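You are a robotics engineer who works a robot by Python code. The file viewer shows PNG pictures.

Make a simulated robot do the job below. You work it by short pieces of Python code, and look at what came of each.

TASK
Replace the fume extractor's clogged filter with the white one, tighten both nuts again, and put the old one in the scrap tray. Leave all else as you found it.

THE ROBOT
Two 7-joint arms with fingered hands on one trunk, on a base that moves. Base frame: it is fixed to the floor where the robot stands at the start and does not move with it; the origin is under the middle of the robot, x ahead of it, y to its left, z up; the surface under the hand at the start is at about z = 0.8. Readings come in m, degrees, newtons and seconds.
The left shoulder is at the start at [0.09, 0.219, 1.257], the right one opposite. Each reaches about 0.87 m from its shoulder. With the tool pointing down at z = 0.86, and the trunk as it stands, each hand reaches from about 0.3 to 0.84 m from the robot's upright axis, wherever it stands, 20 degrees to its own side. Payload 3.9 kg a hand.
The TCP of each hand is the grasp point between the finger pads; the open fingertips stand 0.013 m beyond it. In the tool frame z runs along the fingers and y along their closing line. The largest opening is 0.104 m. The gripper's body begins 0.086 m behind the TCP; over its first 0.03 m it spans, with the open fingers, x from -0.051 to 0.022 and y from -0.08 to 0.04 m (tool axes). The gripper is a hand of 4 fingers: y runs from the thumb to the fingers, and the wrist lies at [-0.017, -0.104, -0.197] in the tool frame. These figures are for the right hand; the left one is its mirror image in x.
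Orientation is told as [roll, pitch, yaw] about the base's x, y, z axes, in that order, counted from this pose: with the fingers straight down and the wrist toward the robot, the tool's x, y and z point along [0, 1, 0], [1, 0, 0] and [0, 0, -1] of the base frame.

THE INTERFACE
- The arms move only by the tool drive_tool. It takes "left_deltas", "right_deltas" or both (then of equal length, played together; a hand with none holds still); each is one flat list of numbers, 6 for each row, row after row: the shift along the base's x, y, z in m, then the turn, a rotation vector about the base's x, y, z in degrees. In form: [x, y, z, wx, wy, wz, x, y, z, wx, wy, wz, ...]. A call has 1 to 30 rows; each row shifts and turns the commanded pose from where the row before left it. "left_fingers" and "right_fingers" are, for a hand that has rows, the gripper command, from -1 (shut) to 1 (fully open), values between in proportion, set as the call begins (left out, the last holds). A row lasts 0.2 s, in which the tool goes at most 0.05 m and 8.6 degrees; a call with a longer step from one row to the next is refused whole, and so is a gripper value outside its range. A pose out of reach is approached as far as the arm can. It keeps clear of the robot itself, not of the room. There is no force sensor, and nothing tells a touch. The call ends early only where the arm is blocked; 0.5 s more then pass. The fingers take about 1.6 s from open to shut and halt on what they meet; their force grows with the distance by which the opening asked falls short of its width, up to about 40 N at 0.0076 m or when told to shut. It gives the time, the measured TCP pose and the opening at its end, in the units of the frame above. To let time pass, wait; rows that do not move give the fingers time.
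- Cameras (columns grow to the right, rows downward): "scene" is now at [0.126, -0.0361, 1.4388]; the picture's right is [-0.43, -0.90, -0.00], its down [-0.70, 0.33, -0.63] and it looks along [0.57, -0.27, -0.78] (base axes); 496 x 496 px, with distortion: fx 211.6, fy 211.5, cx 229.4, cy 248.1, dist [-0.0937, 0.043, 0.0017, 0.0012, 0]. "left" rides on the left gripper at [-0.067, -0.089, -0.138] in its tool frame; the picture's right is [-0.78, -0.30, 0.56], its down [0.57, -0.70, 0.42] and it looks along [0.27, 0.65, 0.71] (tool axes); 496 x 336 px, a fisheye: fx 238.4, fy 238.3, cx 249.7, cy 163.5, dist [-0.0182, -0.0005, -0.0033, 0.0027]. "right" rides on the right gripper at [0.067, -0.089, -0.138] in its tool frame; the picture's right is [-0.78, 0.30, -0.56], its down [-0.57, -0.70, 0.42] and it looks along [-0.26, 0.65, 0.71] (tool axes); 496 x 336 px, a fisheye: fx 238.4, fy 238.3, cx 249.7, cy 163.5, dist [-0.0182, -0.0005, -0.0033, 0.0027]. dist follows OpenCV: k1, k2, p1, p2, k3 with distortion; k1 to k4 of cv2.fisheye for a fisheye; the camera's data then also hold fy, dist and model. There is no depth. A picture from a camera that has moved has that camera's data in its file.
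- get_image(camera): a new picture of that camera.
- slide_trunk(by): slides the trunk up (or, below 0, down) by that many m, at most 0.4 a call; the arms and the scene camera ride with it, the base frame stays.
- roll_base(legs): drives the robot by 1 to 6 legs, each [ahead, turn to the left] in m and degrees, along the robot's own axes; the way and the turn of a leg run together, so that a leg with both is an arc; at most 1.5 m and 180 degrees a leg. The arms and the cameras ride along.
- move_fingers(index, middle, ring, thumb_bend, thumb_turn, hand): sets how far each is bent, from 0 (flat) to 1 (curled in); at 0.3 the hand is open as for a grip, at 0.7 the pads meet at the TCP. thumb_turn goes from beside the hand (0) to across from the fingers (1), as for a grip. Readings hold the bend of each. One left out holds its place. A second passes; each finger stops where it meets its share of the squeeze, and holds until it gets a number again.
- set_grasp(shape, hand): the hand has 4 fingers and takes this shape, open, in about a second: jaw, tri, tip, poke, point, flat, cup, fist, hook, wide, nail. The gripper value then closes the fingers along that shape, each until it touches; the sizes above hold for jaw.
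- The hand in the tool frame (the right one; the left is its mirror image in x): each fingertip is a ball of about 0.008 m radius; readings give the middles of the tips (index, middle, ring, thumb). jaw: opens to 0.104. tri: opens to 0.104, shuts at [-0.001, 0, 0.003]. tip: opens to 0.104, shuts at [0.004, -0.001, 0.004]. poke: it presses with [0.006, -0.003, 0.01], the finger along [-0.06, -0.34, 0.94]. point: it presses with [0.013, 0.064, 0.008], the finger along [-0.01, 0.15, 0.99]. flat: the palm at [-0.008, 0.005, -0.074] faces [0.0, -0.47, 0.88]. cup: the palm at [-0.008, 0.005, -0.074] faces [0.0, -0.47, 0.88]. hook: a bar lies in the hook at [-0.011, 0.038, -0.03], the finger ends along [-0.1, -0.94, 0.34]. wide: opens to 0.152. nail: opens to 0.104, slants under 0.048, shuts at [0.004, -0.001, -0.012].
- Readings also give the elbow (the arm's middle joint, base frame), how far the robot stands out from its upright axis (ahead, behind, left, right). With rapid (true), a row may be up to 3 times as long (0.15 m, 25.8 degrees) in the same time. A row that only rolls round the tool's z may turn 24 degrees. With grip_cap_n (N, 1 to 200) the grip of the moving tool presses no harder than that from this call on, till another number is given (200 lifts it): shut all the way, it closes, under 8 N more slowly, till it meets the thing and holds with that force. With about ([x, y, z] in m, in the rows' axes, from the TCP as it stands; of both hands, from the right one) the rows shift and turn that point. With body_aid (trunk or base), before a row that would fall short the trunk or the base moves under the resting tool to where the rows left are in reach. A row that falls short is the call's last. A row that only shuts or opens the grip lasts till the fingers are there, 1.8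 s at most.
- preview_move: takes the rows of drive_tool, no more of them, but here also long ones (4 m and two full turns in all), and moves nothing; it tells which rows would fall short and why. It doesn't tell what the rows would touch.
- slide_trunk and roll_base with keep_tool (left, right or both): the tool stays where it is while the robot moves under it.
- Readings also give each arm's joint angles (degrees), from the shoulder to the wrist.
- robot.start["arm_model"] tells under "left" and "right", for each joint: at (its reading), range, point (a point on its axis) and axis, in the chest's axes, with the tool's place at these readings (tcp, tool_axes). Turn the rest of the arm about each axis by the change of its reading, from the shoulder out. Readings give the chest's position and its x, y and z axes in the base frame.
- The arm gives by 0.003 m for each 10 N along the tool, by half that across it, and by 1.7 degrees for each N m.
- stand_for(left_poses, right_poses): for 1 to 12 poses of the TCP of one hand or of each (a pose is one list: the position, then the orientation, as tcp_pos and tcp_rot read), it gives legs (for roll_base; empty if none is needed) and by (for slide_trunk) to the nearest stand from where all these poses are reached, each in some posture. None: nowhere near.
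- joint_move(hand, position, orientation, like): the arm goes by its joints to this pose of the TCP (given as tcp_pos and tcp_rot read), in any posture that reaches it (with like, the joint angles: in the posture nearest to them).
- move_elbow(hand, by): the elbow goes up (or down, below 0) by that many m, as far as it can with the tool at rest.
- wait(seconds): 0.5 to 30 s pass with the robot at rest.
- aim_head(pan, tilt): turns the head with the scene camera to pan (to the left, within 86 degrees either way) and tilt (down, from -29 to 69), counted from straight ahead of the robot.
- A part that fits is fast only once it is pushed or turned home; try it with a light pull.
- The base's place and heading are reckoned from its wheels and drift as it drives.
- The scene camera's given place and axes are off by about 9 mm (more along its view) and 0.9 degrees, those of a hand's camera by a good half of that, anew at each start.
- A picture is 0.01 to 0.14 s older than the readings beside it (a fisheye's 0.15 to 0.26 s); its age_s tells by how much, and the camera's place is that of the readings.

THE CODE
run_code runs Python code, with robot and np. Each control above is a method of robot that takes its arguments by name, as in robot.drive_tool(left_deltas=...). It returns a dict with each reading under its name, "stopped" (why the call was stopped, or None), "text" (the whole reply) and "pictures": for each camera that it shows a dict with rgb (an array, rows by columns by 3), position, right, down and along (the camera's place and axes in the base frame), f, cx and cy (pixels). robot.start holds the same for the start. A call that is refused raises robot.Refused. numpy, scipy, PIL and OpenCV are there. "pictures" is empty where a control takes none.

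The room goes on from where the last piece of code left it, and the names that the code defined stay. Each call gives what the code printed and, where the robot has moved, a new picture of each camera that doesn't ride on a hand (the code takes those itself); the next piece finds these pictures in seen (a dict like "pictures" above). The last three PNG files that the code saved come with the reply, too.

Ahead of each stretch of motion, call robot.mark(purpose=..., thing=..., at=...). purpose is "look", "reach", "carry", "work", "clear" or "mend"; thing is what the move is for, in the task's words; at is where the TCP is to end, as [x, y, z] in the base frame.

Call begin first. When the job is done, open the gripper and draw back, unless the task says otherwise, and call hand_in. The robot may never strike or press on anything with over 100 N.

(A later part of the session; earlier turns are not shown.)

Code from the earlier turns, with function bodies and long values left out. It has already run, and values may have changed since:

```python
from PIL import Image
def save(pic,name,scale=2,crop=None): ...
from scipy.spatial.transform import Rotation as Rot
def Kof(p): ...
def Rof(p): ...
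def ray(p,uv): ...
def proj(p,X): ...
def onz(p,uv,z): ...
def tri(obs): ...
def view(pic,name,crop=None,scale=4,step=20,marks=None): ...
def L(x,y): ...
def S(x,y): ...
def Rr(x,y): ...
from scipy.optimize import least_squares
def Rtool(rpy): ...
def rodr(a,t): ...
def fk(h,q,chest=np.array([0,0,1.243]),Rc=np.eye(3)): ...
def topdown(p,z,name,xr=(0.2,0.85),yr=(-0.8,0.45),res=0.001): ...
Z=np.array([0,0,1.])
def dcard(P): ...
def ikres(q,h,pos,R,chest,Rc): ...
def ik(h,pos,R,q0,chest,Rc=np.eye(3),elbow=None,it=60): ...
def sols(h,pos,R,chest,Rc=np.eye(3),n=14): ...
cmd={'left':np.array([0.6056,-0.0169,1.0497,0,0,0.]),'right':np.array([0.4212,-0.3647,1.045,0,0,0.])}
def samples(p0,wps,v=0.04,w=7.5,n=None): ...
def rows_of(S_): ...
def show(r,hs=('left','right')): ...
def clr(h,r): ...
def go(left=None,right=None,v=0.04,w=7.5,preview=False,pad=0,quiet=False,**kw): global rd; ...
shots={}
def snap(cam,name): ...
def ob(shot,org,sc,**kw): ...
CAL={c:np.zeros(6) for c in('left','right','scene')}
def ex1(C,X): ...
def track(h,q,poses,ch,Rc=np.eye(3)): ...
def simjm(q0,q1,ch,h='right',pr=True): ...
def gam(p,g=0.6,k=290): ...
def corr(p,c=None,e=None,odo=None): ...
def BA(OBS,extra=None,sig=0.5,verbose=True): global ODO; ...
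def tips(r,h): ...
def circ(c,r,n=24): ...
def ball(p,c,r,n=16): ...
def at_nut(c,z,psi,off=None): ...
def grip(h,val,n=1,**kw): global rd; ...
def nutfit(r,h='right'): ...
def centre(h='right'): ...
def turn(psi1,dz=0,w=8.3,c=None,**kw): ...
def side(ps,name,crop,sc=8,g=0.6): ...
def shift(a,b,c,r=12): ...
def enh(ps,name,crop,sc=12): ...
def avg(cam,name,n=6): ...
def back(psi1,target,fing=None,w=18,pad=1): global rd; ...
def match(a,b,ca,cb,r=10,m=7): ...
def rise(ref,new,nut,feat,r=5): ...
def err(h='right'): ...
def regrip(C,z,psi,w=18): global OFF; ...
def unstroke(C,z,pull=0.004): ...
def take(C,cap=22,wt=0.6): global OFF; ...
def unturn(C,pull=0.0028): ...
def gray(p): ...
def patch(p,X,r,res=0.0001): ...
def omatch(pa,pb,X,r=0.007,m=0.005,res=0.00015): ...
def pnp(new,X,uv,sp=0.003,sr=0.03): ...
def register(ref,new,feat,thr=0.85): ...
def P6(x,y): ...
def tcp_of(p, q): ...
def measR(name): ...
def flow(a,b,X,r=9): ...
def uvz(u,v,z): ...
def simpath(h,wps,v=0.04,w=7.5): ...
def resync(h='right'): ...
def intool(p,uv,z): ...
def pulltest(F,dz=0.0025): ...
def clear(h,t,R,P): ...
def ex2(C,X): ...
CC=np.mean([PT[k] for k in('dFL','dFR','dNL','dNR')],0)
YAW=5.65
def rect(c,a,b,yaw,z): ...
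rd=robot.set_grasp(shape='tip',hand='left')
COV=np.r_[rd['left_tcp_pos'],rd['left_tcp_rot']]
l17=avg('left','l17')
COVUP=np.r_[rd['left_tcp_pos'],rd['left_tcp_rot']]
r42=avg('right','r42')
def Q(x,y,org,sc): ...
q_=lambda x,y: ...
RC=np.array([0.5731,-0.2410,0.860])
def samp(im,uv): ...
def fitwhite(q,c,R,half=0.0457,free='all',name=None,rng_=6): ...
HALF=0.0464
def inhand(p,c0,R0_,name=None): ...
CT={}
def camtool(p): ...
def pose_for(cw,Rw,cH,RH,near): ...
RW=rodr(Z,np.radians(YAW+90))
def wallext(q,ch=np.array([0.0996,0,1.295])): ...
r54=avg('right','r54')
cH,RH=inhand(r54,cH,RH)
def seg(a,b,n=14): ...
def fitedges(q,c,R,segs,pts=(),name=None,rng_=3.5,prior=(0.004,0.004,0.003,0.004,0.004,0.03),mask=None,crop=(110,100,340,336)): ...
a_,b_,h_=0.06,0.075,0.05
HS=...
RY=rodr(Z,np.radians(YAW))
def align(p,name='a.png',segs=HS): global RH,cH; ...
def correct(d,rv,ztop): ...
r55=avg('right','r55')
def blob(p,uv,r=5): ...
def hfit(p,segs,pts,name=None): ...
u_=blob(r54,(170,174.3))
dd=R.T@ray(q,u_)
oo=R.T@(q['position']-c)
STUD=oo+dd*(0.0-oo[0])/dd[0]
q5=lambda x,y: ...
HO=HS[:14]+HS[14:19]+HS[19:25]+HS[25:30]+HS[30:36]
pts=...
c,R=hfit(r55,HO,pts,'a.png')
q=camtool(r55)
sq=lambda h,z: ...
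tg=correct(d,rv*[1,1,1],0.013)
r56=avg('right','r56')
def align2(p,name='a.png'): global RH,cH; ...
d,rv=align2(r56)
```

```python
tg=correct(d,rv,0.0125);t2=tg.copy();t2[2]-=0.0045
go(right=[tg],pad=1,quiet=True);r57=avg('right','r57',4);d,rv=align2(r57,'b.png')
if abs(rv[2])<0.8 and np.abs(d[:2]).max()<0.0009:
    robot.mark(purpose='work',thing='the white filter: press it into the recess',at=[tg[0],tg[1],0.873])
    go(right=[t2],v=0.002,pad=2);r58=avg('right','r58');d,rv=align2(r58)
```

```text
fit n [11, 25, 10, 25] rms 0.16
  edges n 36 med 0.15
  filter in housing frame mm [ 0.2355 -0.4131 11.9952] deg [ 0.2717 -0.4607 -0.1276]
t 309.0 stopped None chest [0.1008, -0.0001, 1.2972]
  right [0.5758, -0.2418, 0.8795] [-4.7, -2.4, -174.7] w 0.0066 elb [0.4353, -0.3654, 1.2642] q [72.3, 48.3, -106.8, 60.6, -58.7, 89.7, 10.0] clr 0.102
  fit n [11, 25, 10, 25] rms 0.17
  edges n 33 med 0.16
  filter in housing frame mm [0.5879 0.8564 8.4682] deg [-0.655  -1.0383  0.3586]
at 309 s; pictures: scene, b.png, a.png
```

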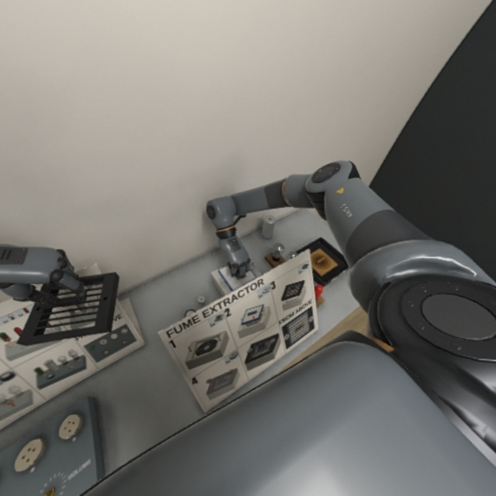

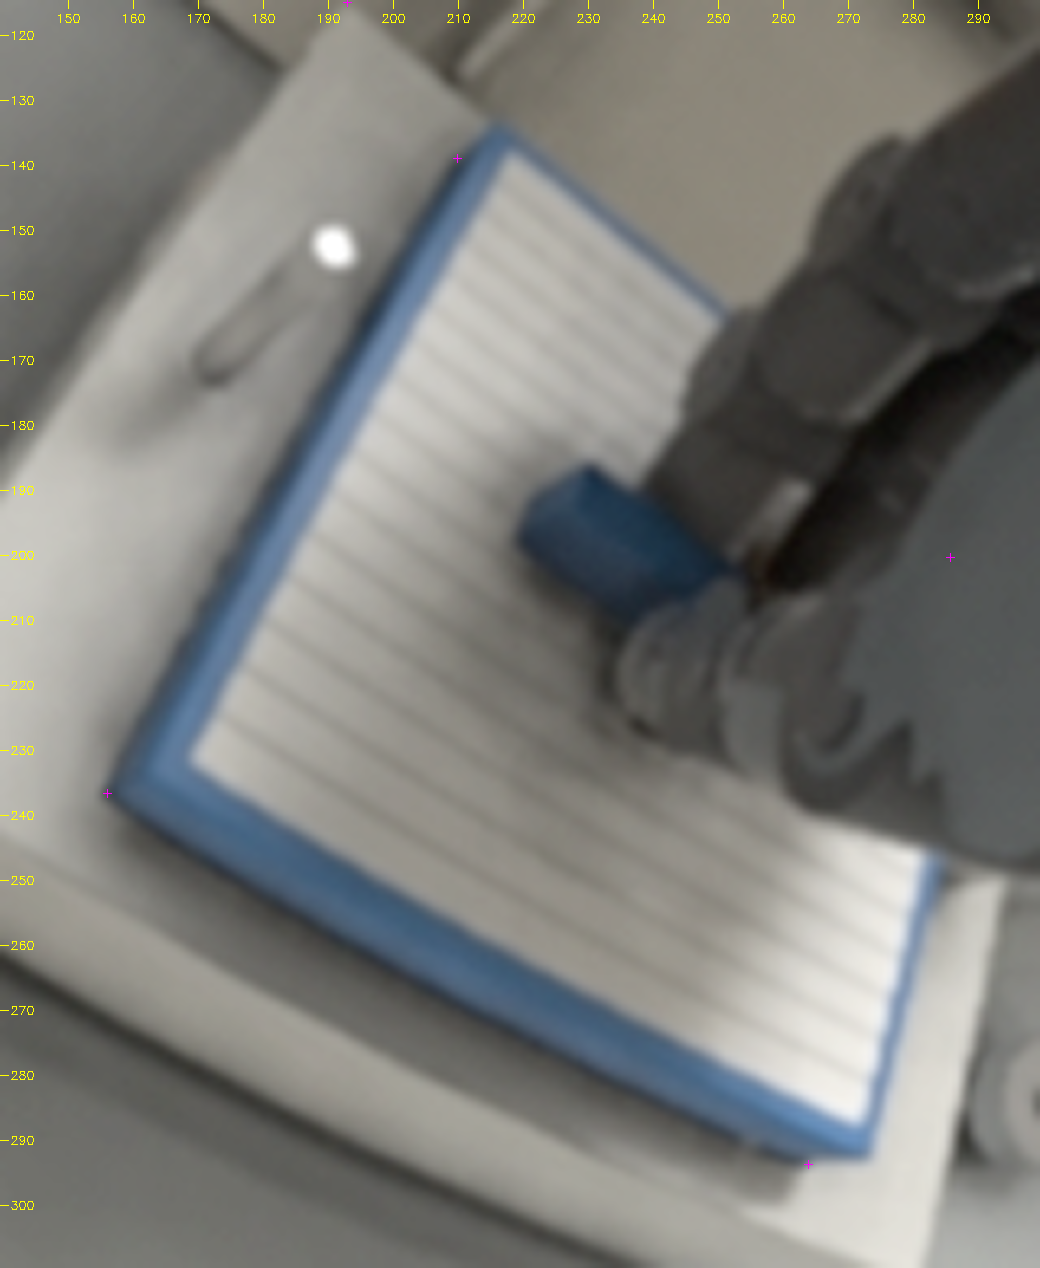

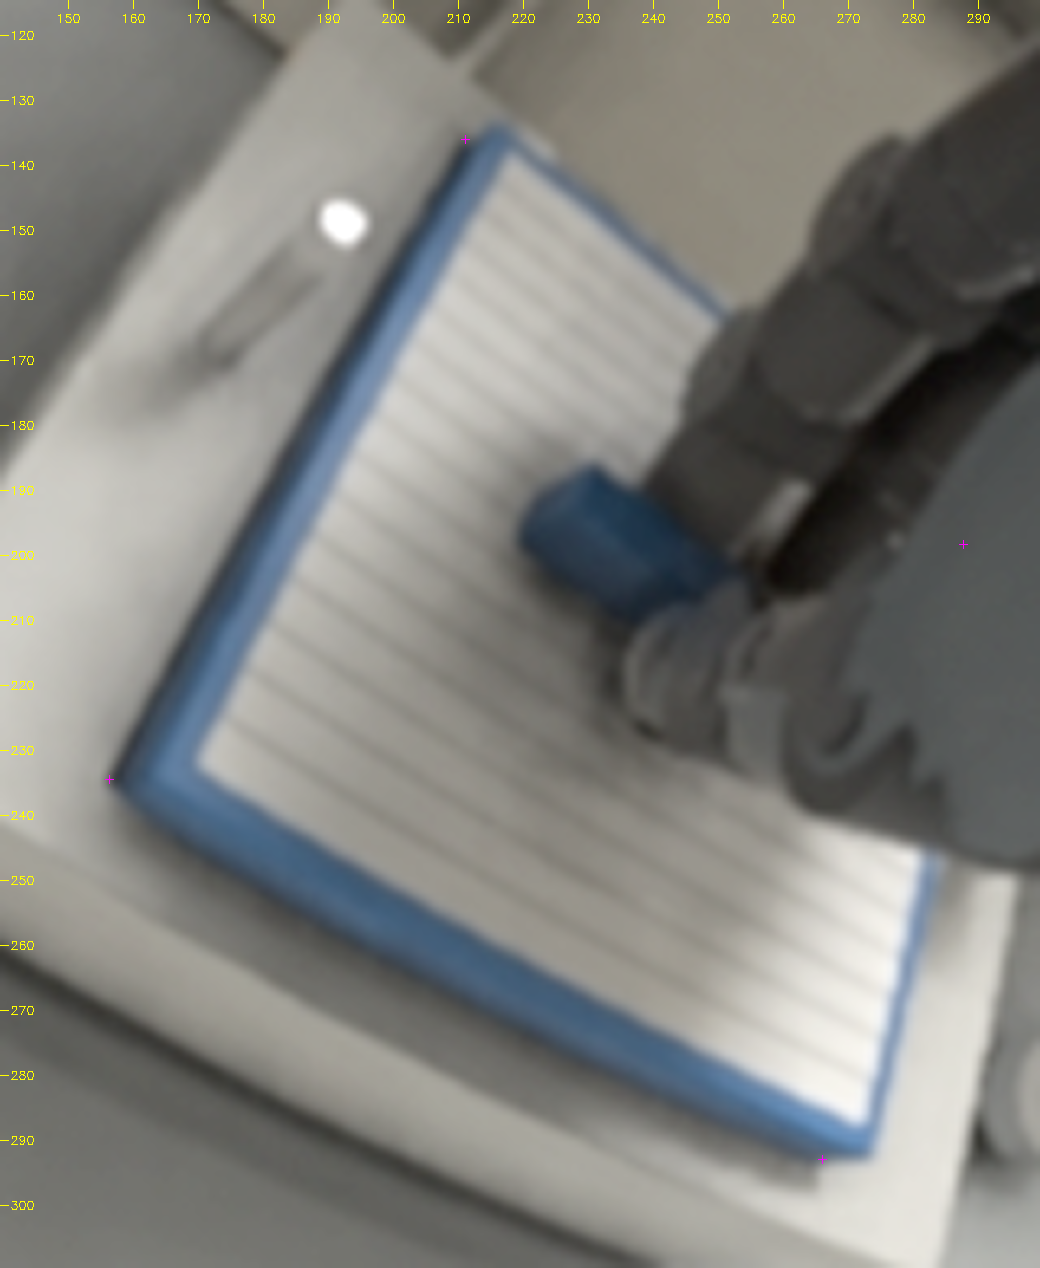

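```python
t2=cmd['right'].copy();t2[:3]+=RY@[-0.0005,-0.0007,0];t3=t2.copy();t3[2]-=0.0045
go(right=[t2,t3],v=0.002,pad=2);r59=avg('right','r59');d,rv=align2(r59)
```

```text
t 310.5 stopped None chest [0.1007, -0.0, 1.2972]
  right [0.5769, -0.2429, 0.8763] [-4.7, -2.4, -174.7] w 0.0066 elb [0.4359, -0.3617, 1.2609] q [71.8, 47.8, -106.9, 59.7, -58.7, 89.6, 9.6] clr 0.099
  fit n [11, 25, 10, 25] rms 0.17
  edges n 36 med 0.16
  filter in housing frame mm [ 0.6731 -0.3835  4.7273] deg [-0.2463 -0.5327  0.0633]
at 311 s; pictures: scene, a.png
```

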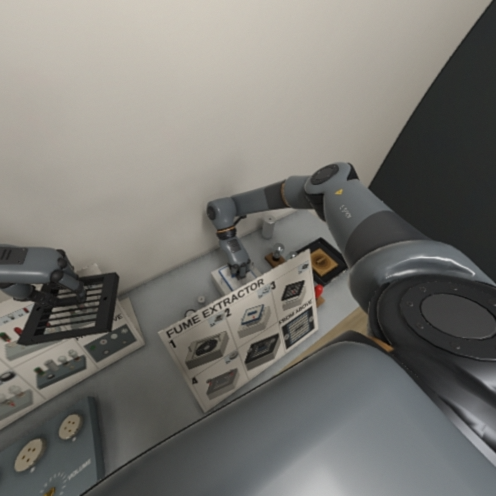

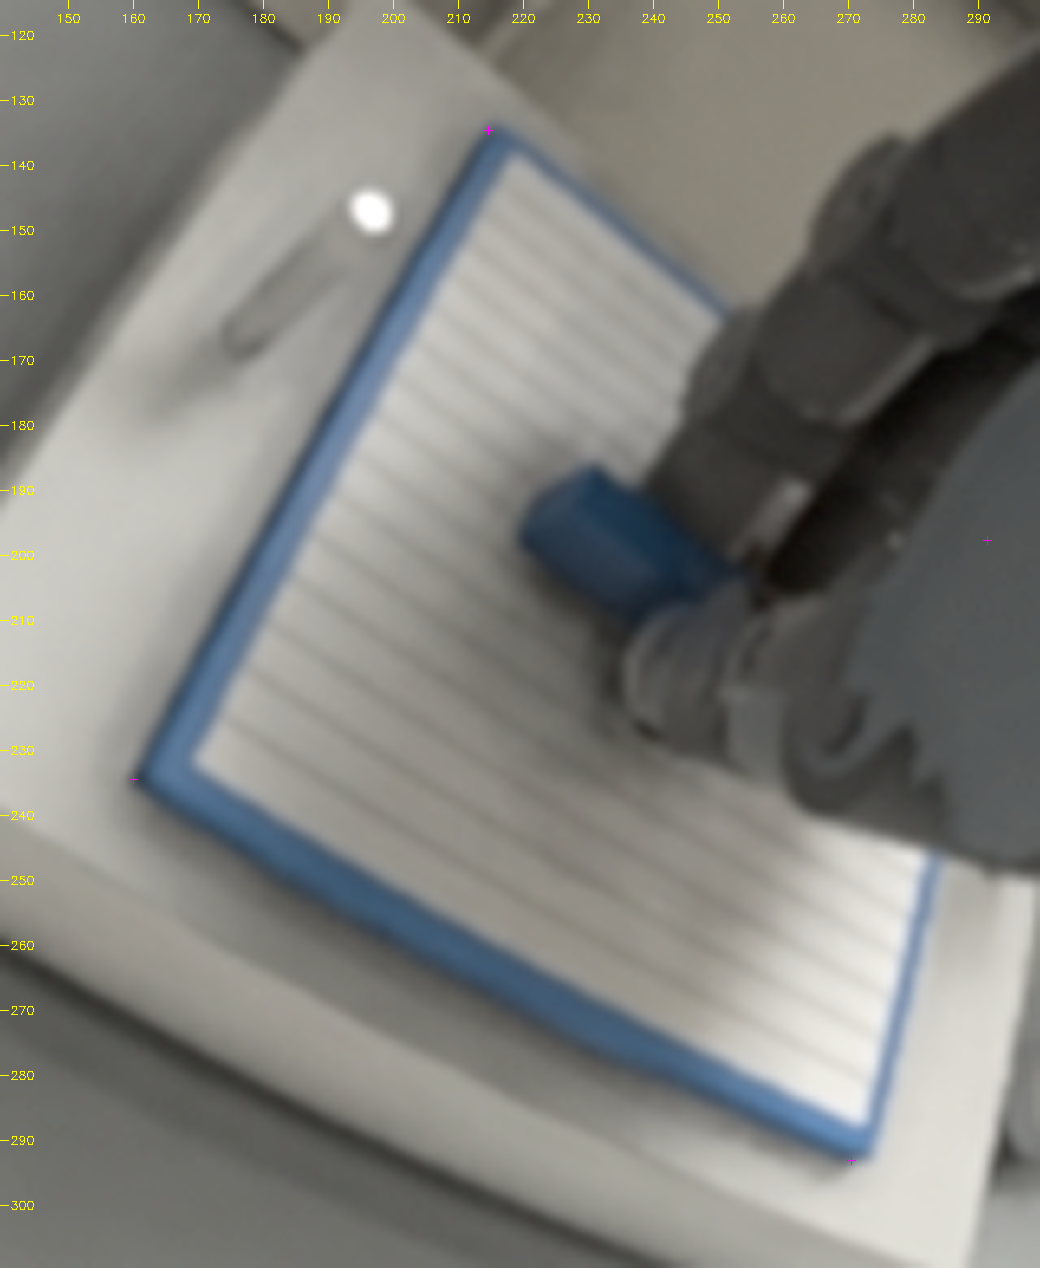

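```python
t3=cmd['right'].copy();t3[:3]+=RY@[-0.0003,0.0001,-0.0072]
go(right=[t3],v=0.003,pad=2);r60=avg('right','r60');d,rv=align2(r60)
```

```text
t 312.0 stopped None chest [0.0989, 0.0001, 1.2973]
  right [0.5764, -0.2418, 0.874] [-4.8, -2.4, -174.7] w 0.0066 elb [0.4332, -0.3623, 1.2591] q [71.4, 47.5, -106.9, 59.2, -58.8, 89.3, 9.4] clr 0.096
  fit n [10, 25, 10, 25] rms 0.16
  edges n 35 med 0.20
  filter in housing frame mm [-0.0524  0.235   1.1837] deg [-0.2219  0.0112  0.6232]
at 312 s; pictures: scene, a.png
```

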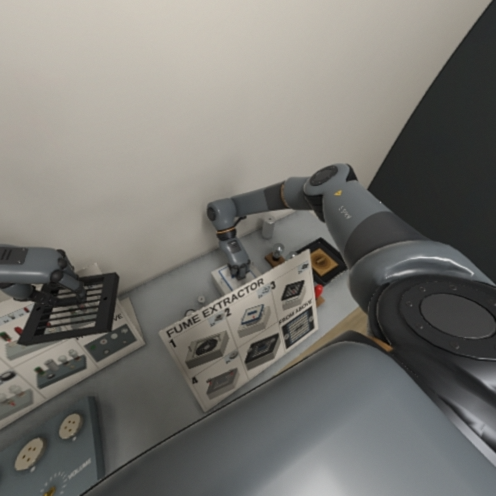

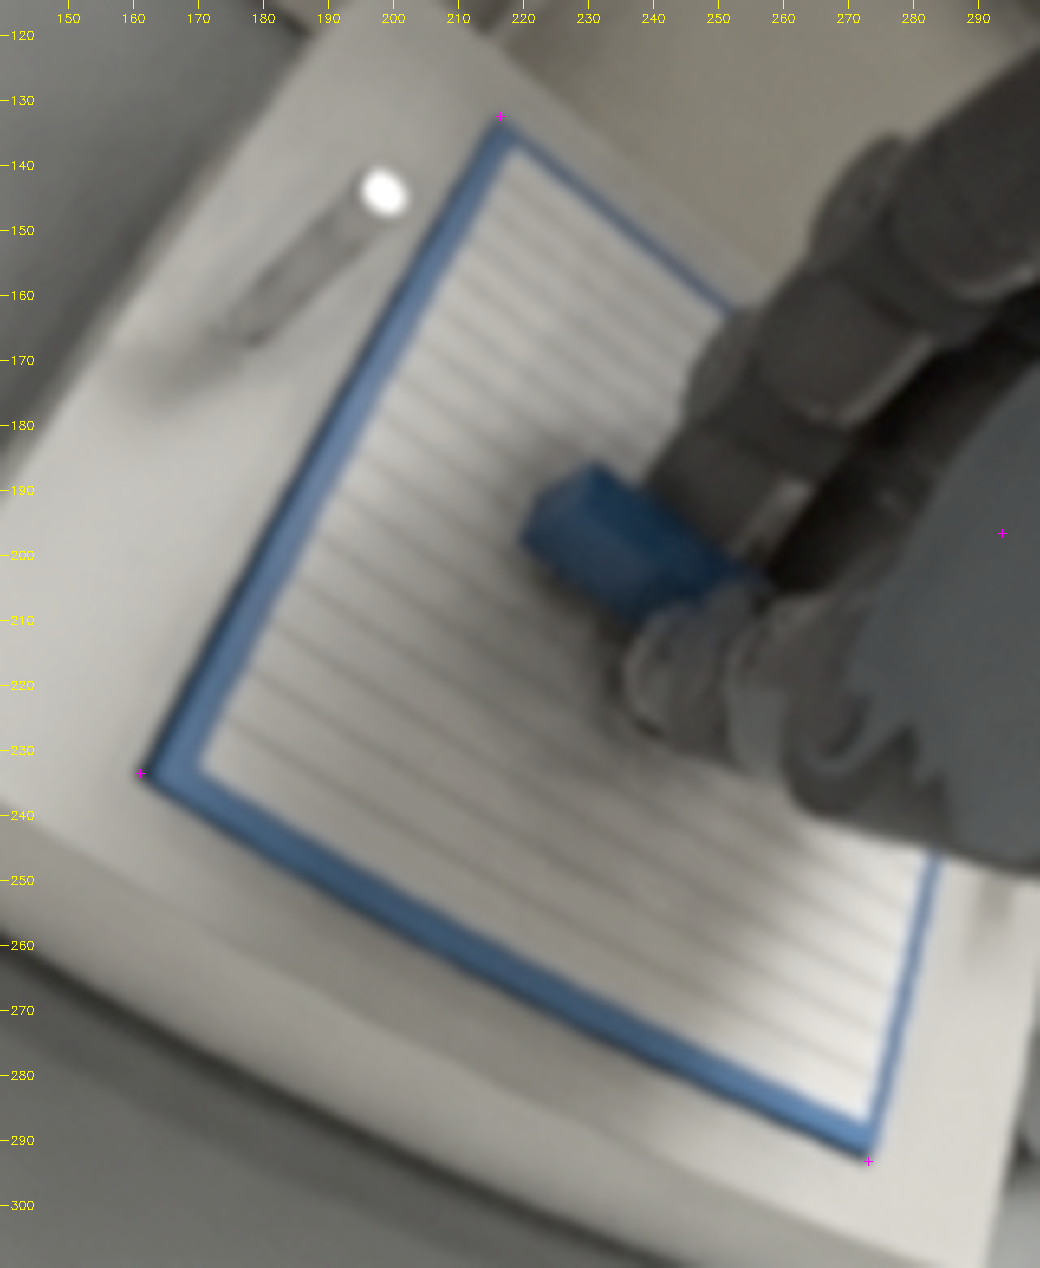

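```python
robot.mark(purpose='clear',thing='the white filter',at=[0.57,-0.43,1.01])
c_=cmd['right'].copy();c_[2]+=0.003
go(right=[c_],right_fingers=-0.5,pad=2,quiet=True);print(rd['right_gripper_width'])
resync();c_=cmd['right'].copy();c_[2]=0.90
go(right=[c_,[0.574,-0.268,0.965,-1,-1,183]],v=0.025,pad=2);r61=avg('right','r61')
q=corr(r61);cF,RF=fitwhite(q,RC.copy(),RW,HALF)
cc,RR=fitedges(q,RC,RY,HO+seg([a_,-.03,0],[a_,.05,0],8));print(RR.T@(cF-cc)*1000,Rot.from_matrix(RR.T@RF@rodr(Z,-np.pi/2)).as_rotvec(degrees=True),cc,Rot.from_matrix(RR).as_euler('xyz',degrees=True))
side([r42,r61],'a.png',(120,150,290,325),4.6)
```

```text
0.0268
t 314.8 stopped None chest [0.0994, -0.0, 1.2971]
  right [0.5732, -0.2687, 0.9624] [-1.2, -1.1, -176.9] w 0.0267 elb [0.4158, -0.4003, 1.3178] q [79.6, 59.9, -105.4, 73.0, -60.4, 94.3, 16.7] clr 0.107
  fit n [16, 25, 18, 25] rms 0.18
  edges n 44 med 0.17
[0.2862 0.2303 0.9275] [-0.3115 -0.1804  0.4319] [ 0.5738 -0.2416  0.8596] [-0.2839  0.0437  5.6791]
at 315 s; pictures: scene, a.png
```

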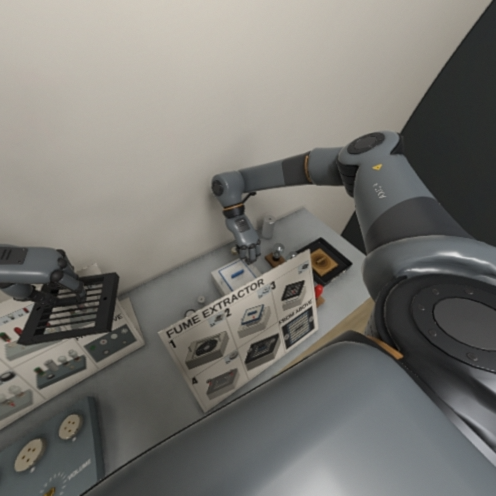

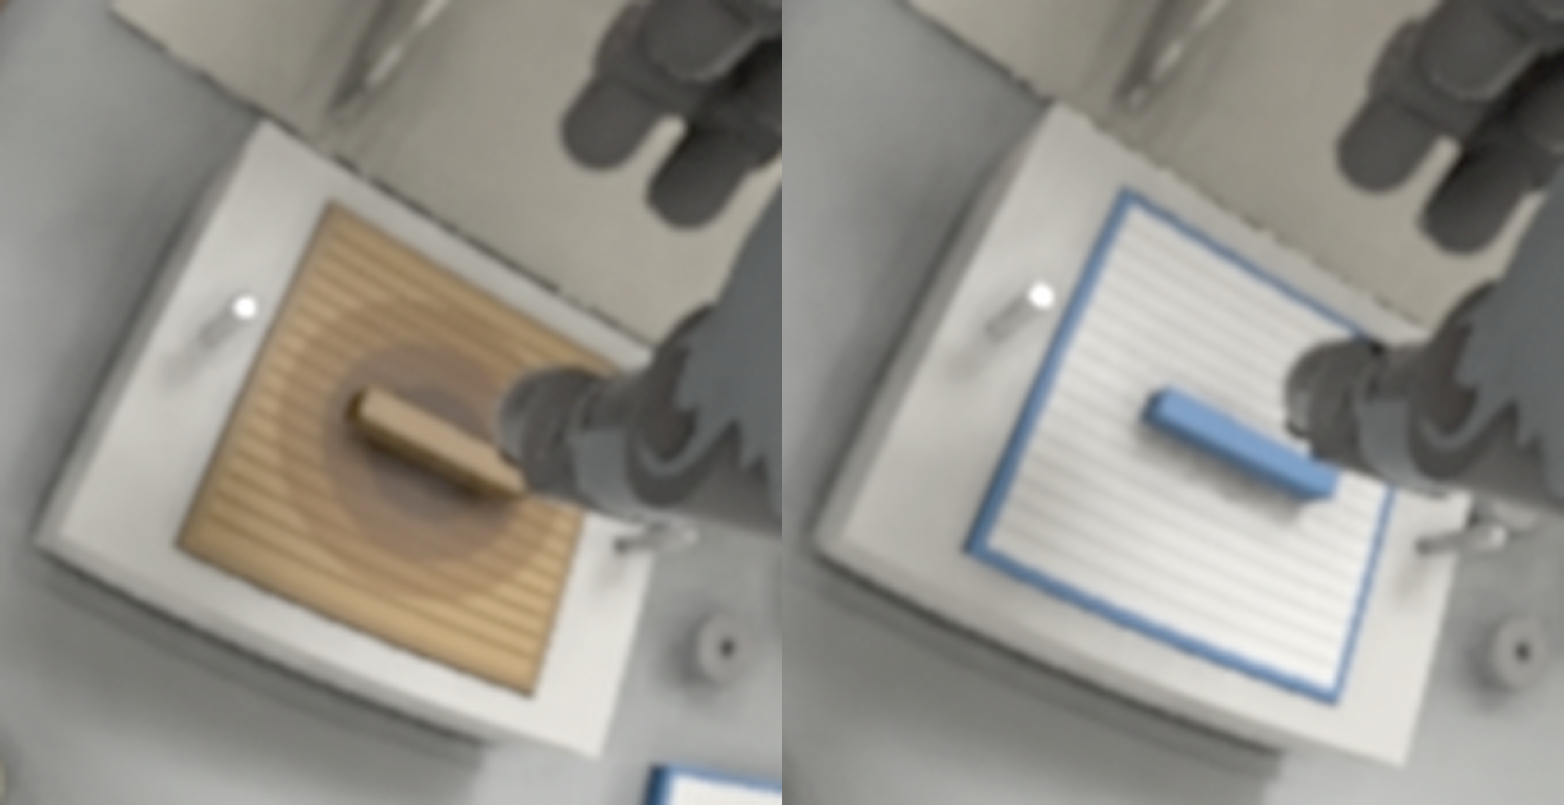

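```python
resync();resync('left')
up=np.r_[COVUP[:2],0.942,0,-2.2,-74.5]
WL=[[0.56,-0.08,1.10,0,-2.2,-92],[0.579,-0.222,1.0,0,-2.2,-83],up]
WR=[[0.572,-0.35,1.0,0,0,165],[0.575,-0.45,1.01,0,0,120],[0.58,-0.46,1.01,0,0,100]]
o=simpath('left',WL,0.028,5);print([int(x[1][6]) for x in o]);simpath('right',WR,0.028,5)
r=go(left=WL,right=WR,preview=True)
if 'every row' in r['text']:
    robot.mark(purpose='carry',thing="the extractor's cover, back onto the studs",at=list(COV[:3]))
    go(left=WL,right=WR,v=0.028,w=5,pad=2);print(err('left'))
    l20=avg('left','l20');r62=avg('right','r62');side([l17,l20],'a.png',(200,100,420,336),3.6);view(gam(r62),'b.png',(130,90,330,290),5,10)
```

```text
21 of 21 min clr 0.037 end q [ 79.  12. -90.  64. -85.  31. 167.] elb [0.4699 0.1827 1.2454]
[109, 111, 114, 119, 123, 127, 131, 134, 136, 139, 141, 143, 145, 146, 148, 149, 151, 154, 160, 164, 167]
20 of 20 min clr 0.090 end q [  68.   87. -104.   64.  -29.   81.   50.] elb [ 0.304  -0.4844  1.3358]
15 every row is in reach
left fingertips at the last pose, as now bent (base frame): [[0.574, -0.262, 0.939], [0.587, -0.233, 0.999], [0.604, -0.225, 1.006], [0.571, -0.217, 0.938]]
right fingertips at the last pose, as now bent (base frame): [[0.568, -0.441, 1.007], [0.588, -0.439, 1.007], [0.612, -0.462, 1.065], [0.585, -0.482, 1.008]]
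t 319.3 stopped None chest [0.0999, -0.0003, 1.2983]
  left [0.5778, -0.2408, 0.9415] [0.0, -2.4, -74.7] w 0.0291 elb [0.4702, 0.1831, 1.2416] q [78.6, 12.4, -89.8, 63.9, -85.8, 31.1, 167.3] clr 0.036
  right [0.5816, -0.4608, 1.0107] [-0.1, -0.2, 100.2] w 0.0267 elb [0.3025, -0.4851, 1.3348] q [67.4, 86.7, -102.6, 63.2, -29.0, 81.7, 50.4] clr 0.116
[-0.1 -1.2 -0.5]
at 319 s; pictures: scene, a.png, b.png
```

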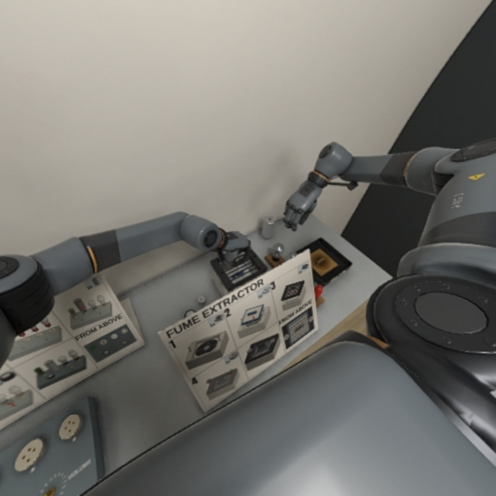

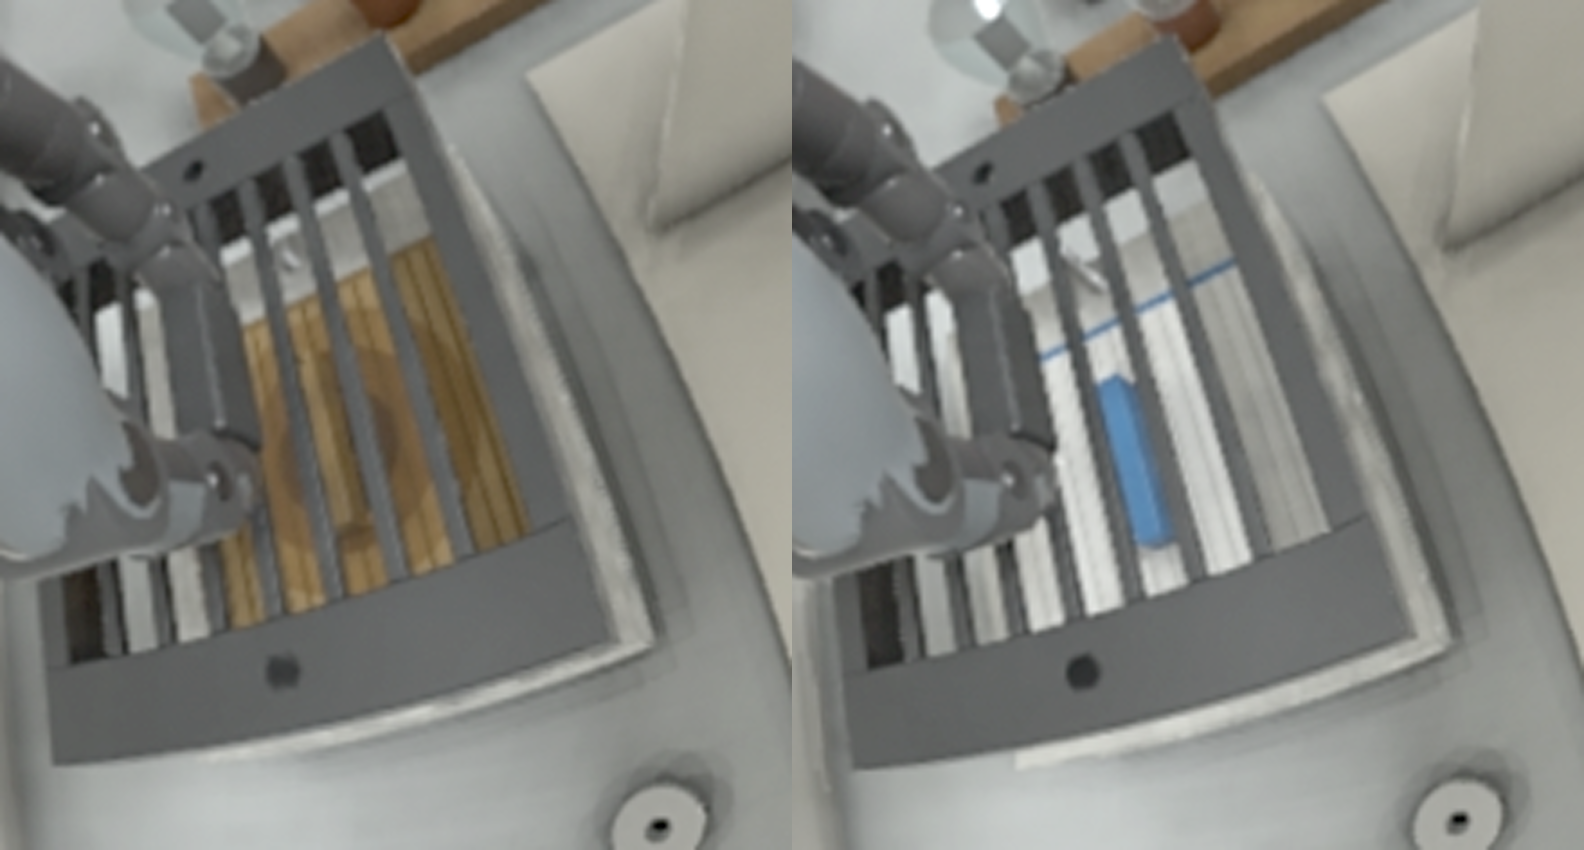

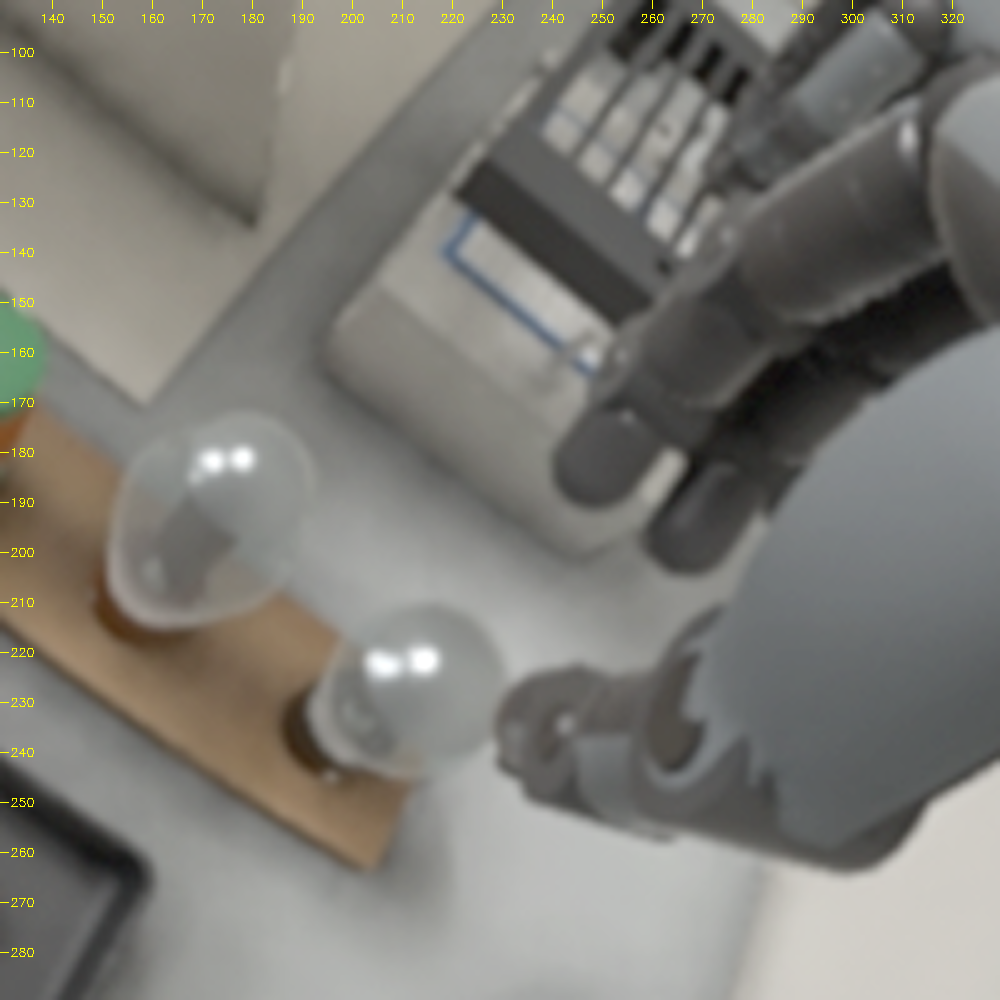

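```python
import inspect
l20=avg('left','l20',10)
ims=[]
for n in ['l15','l16','l17','l20']:
    view(gam(shots[n],0.8,290),'t.png',(100,100,400,336),3,20);ims.append(np.array(Image.open('t.png')))
    print(n,shots[n]['rd']['left_tcp_pos'],shots[n]['rd']['left_tcp_rot'])
Image.fromarray(np.vstack([np.hstack(ims[:2]),np.hstack(ims[2:])])).save('a.png')
view(gam(l20,0.8,290),'b.png',None,2,20)
s=avg('scene','s_c',6);view(s,'c.png',(140,120,340,320),5,20)
r=avg('right','r_c',6)
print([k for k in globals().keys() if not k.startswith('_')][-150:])
```

```text
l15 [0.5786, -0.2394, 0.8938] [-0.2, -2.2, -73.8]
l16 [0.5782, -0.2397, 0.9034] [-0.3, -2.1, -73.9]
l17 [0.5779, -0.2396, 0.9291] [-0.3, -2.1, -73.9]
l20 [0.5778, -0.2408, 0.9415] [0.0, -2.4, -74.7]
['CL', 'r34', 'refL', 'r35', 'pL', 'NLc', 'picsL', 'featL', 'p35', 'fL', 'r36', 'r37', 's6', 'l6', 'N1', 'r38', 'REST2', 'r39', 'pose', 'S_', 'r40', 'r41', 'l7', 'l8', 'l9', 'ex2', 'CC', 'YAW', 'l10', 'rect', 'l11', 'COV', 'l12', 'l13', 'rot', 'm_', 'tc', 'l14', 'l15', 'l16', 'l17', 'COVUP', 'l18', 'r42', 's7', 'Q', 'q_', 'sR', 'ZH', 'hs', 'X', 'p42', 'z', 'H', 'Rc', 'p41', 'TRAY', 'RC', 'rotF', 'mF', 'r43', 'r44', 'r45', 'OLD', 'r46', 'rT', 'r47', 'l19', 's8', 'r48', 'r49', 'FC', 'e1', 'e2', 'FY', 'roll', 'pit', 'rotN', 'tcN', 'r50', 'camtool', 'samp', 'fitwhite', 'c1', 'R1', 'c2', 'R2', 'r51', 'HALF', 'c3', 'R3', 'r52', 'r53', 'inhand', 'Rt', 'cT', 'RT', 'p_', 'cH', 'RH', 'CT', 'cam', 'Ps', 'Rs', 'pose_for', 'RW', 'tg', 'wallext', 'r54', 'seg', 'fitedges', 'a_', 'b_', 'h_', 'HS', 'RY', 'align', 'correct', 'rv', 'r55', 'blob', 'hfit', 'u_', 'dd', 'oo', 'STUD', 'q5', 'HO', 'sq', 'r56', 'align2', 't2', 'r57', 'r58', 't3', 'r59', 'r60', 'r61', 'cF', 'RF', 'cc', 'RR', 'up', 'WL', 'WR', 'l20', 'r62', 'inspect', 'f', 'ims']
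at 319 s; pictures: a.png, b.png, c.png
```

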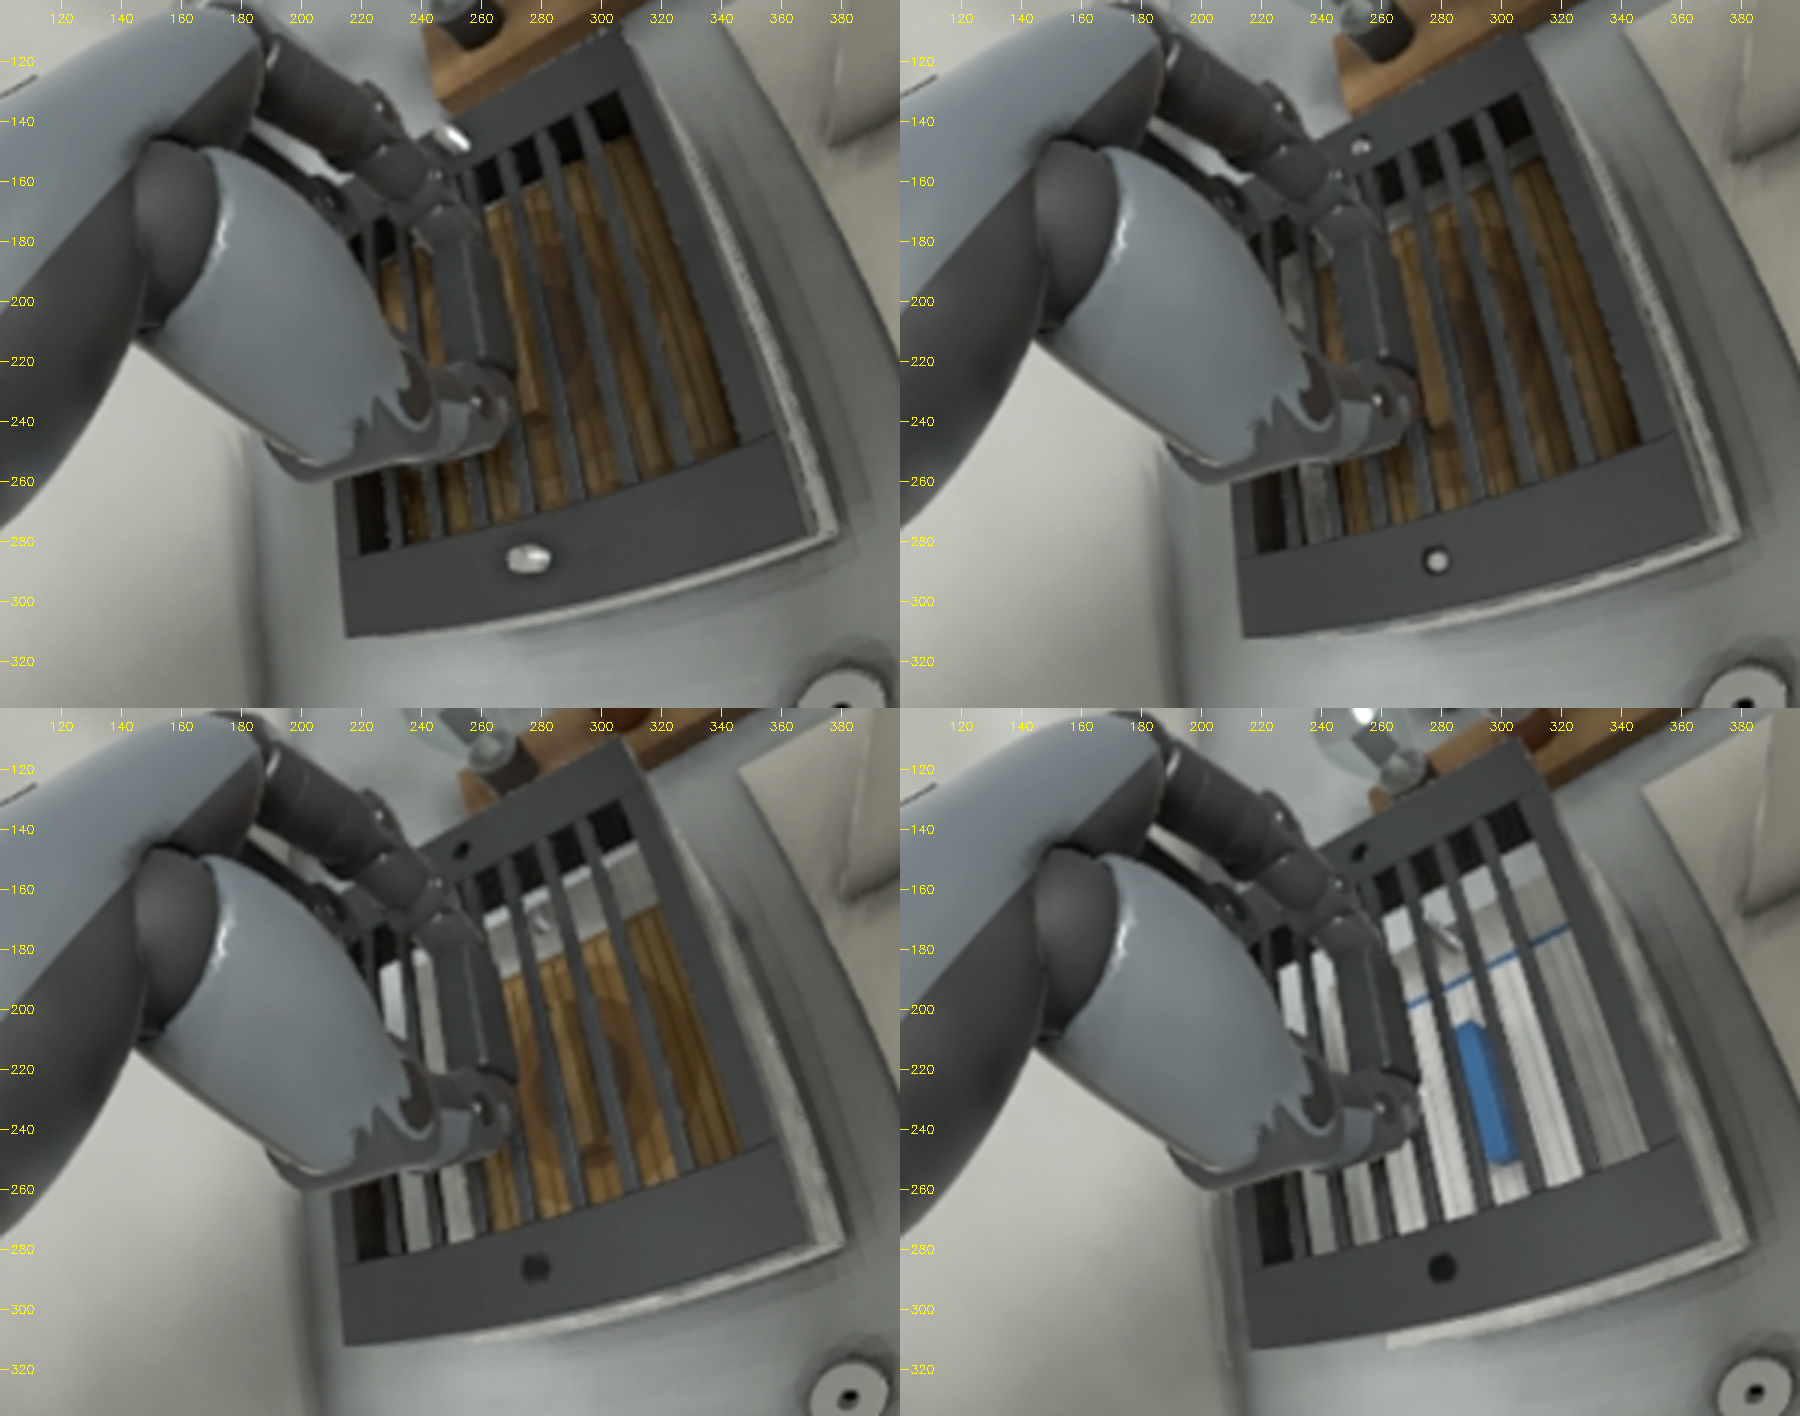

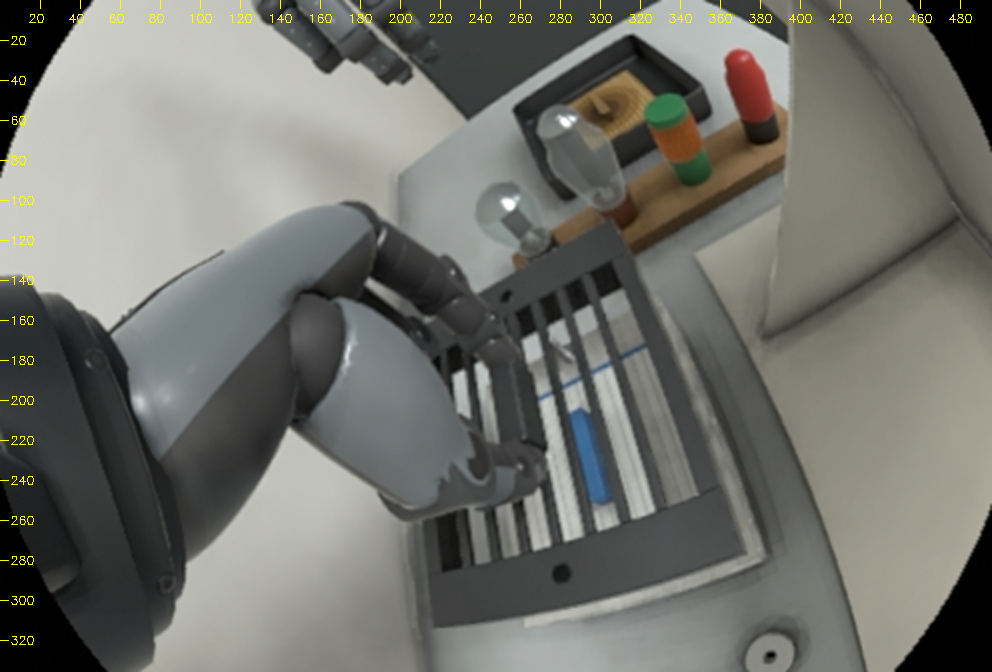

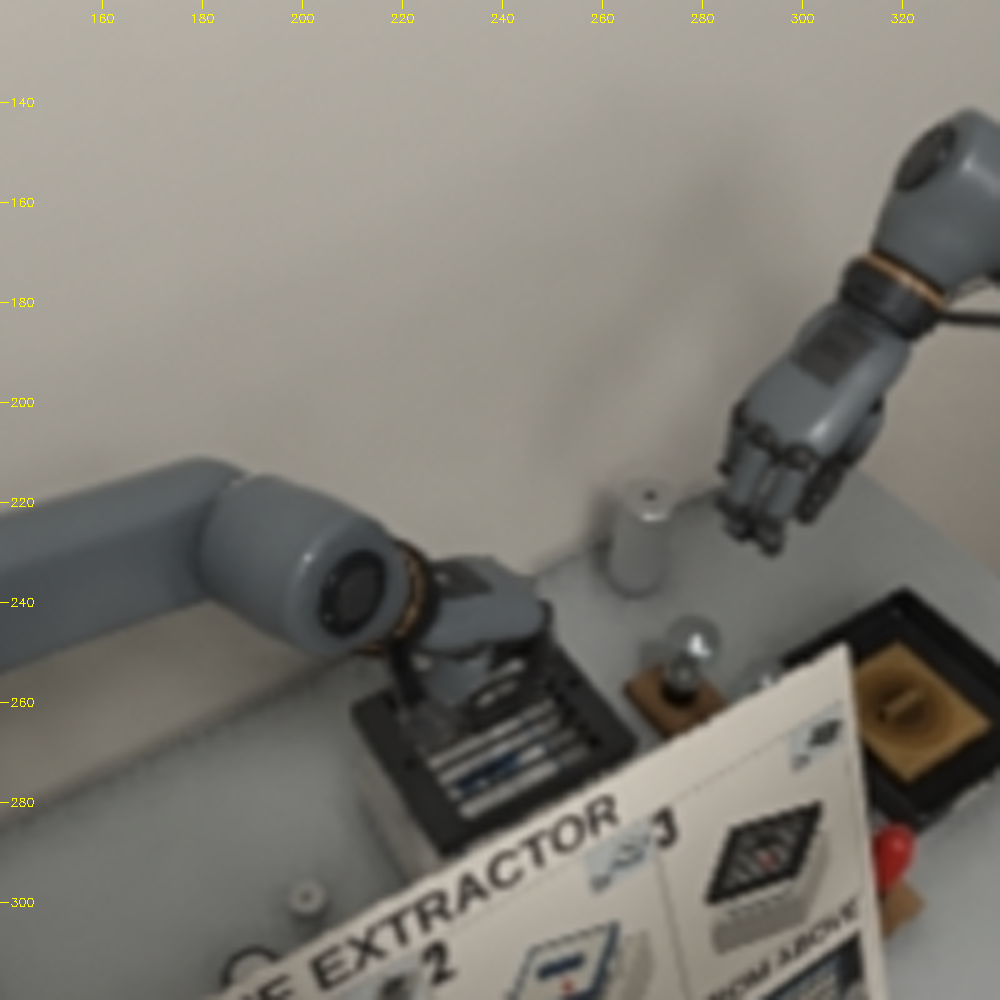

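```python
print(CAL,CT.keys())
q15=corr(shots['l15'])
RW=RY if np.ndim(RY)==2 else None
print(RW, CC, YAW)
Rz=rodr(Z,np.radians(YAW)) if True else None
print(Rz)
for nm,uv in dict(c1=(214.5,312),c2=(372,280),c3=(307,109.5),hL=(278.5,286.5),hR=(253.5,148),i1=(220,284),i2=(346,248),i3=(305.5,130),e=(211,262),e2=(238,141)).items():
    X=onz(q15,np.array(uv,float),0.879);print(nm,np.round(Rz.T@(X-np.r_[CC[:2],0.879]),4))
view(gam(shots['l17'],0.7,330),'a.png',(200,100,400,330),5,10)
view(gam(l20,0.7,330),'b.png',(200,100,400,330),5,10)
```

```text
{'left': array([-0.0003,  0.0037, -0.0034, -0.0018, -0.0002,  0.0112]), 'right': array([-0.0014, -0.0002,  0.0008, -0.0058,  0.0116,  0.0024]), 'scene': array([ 0.003 , -0.001 , -0.0024,  0.0112,  0.0046,  0.0012])} dict_keys(['left', 'right'])
[[ 0.9951 -0.0985  0.    ]
 [ 0.0985  0.9951  0.    ]
 [ 0.      0.      1.    ]] [ 0.5729 -0.2409  0.8792] 5.65
[[ 0.9951 -0.0985  0.    ]
 [ 0.0985  0.9951  0.    ]
 [ 0.      0.      1.    ]]
c1 [0.0622 0.0751 0.    ]
c2 [-0.0602  0.079   0.    ]
c3 [-0.0605 -0.0705  0.    ]
hL [0.0013 0.0643 0.    ]
hR [-0.0001 -0.0614  0.    ]
i1 [0.0529 0.0519 0.    ]
i2 [-0.0503  0.0535  0.    ]
i3 [-0.0517 -0.0496  0.    ]
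e [0.0606 0.0308 0.    ]
e2 [ 0.0156 -0.081   0.    ]
at 319 s; pictures: a.png, b.png
```

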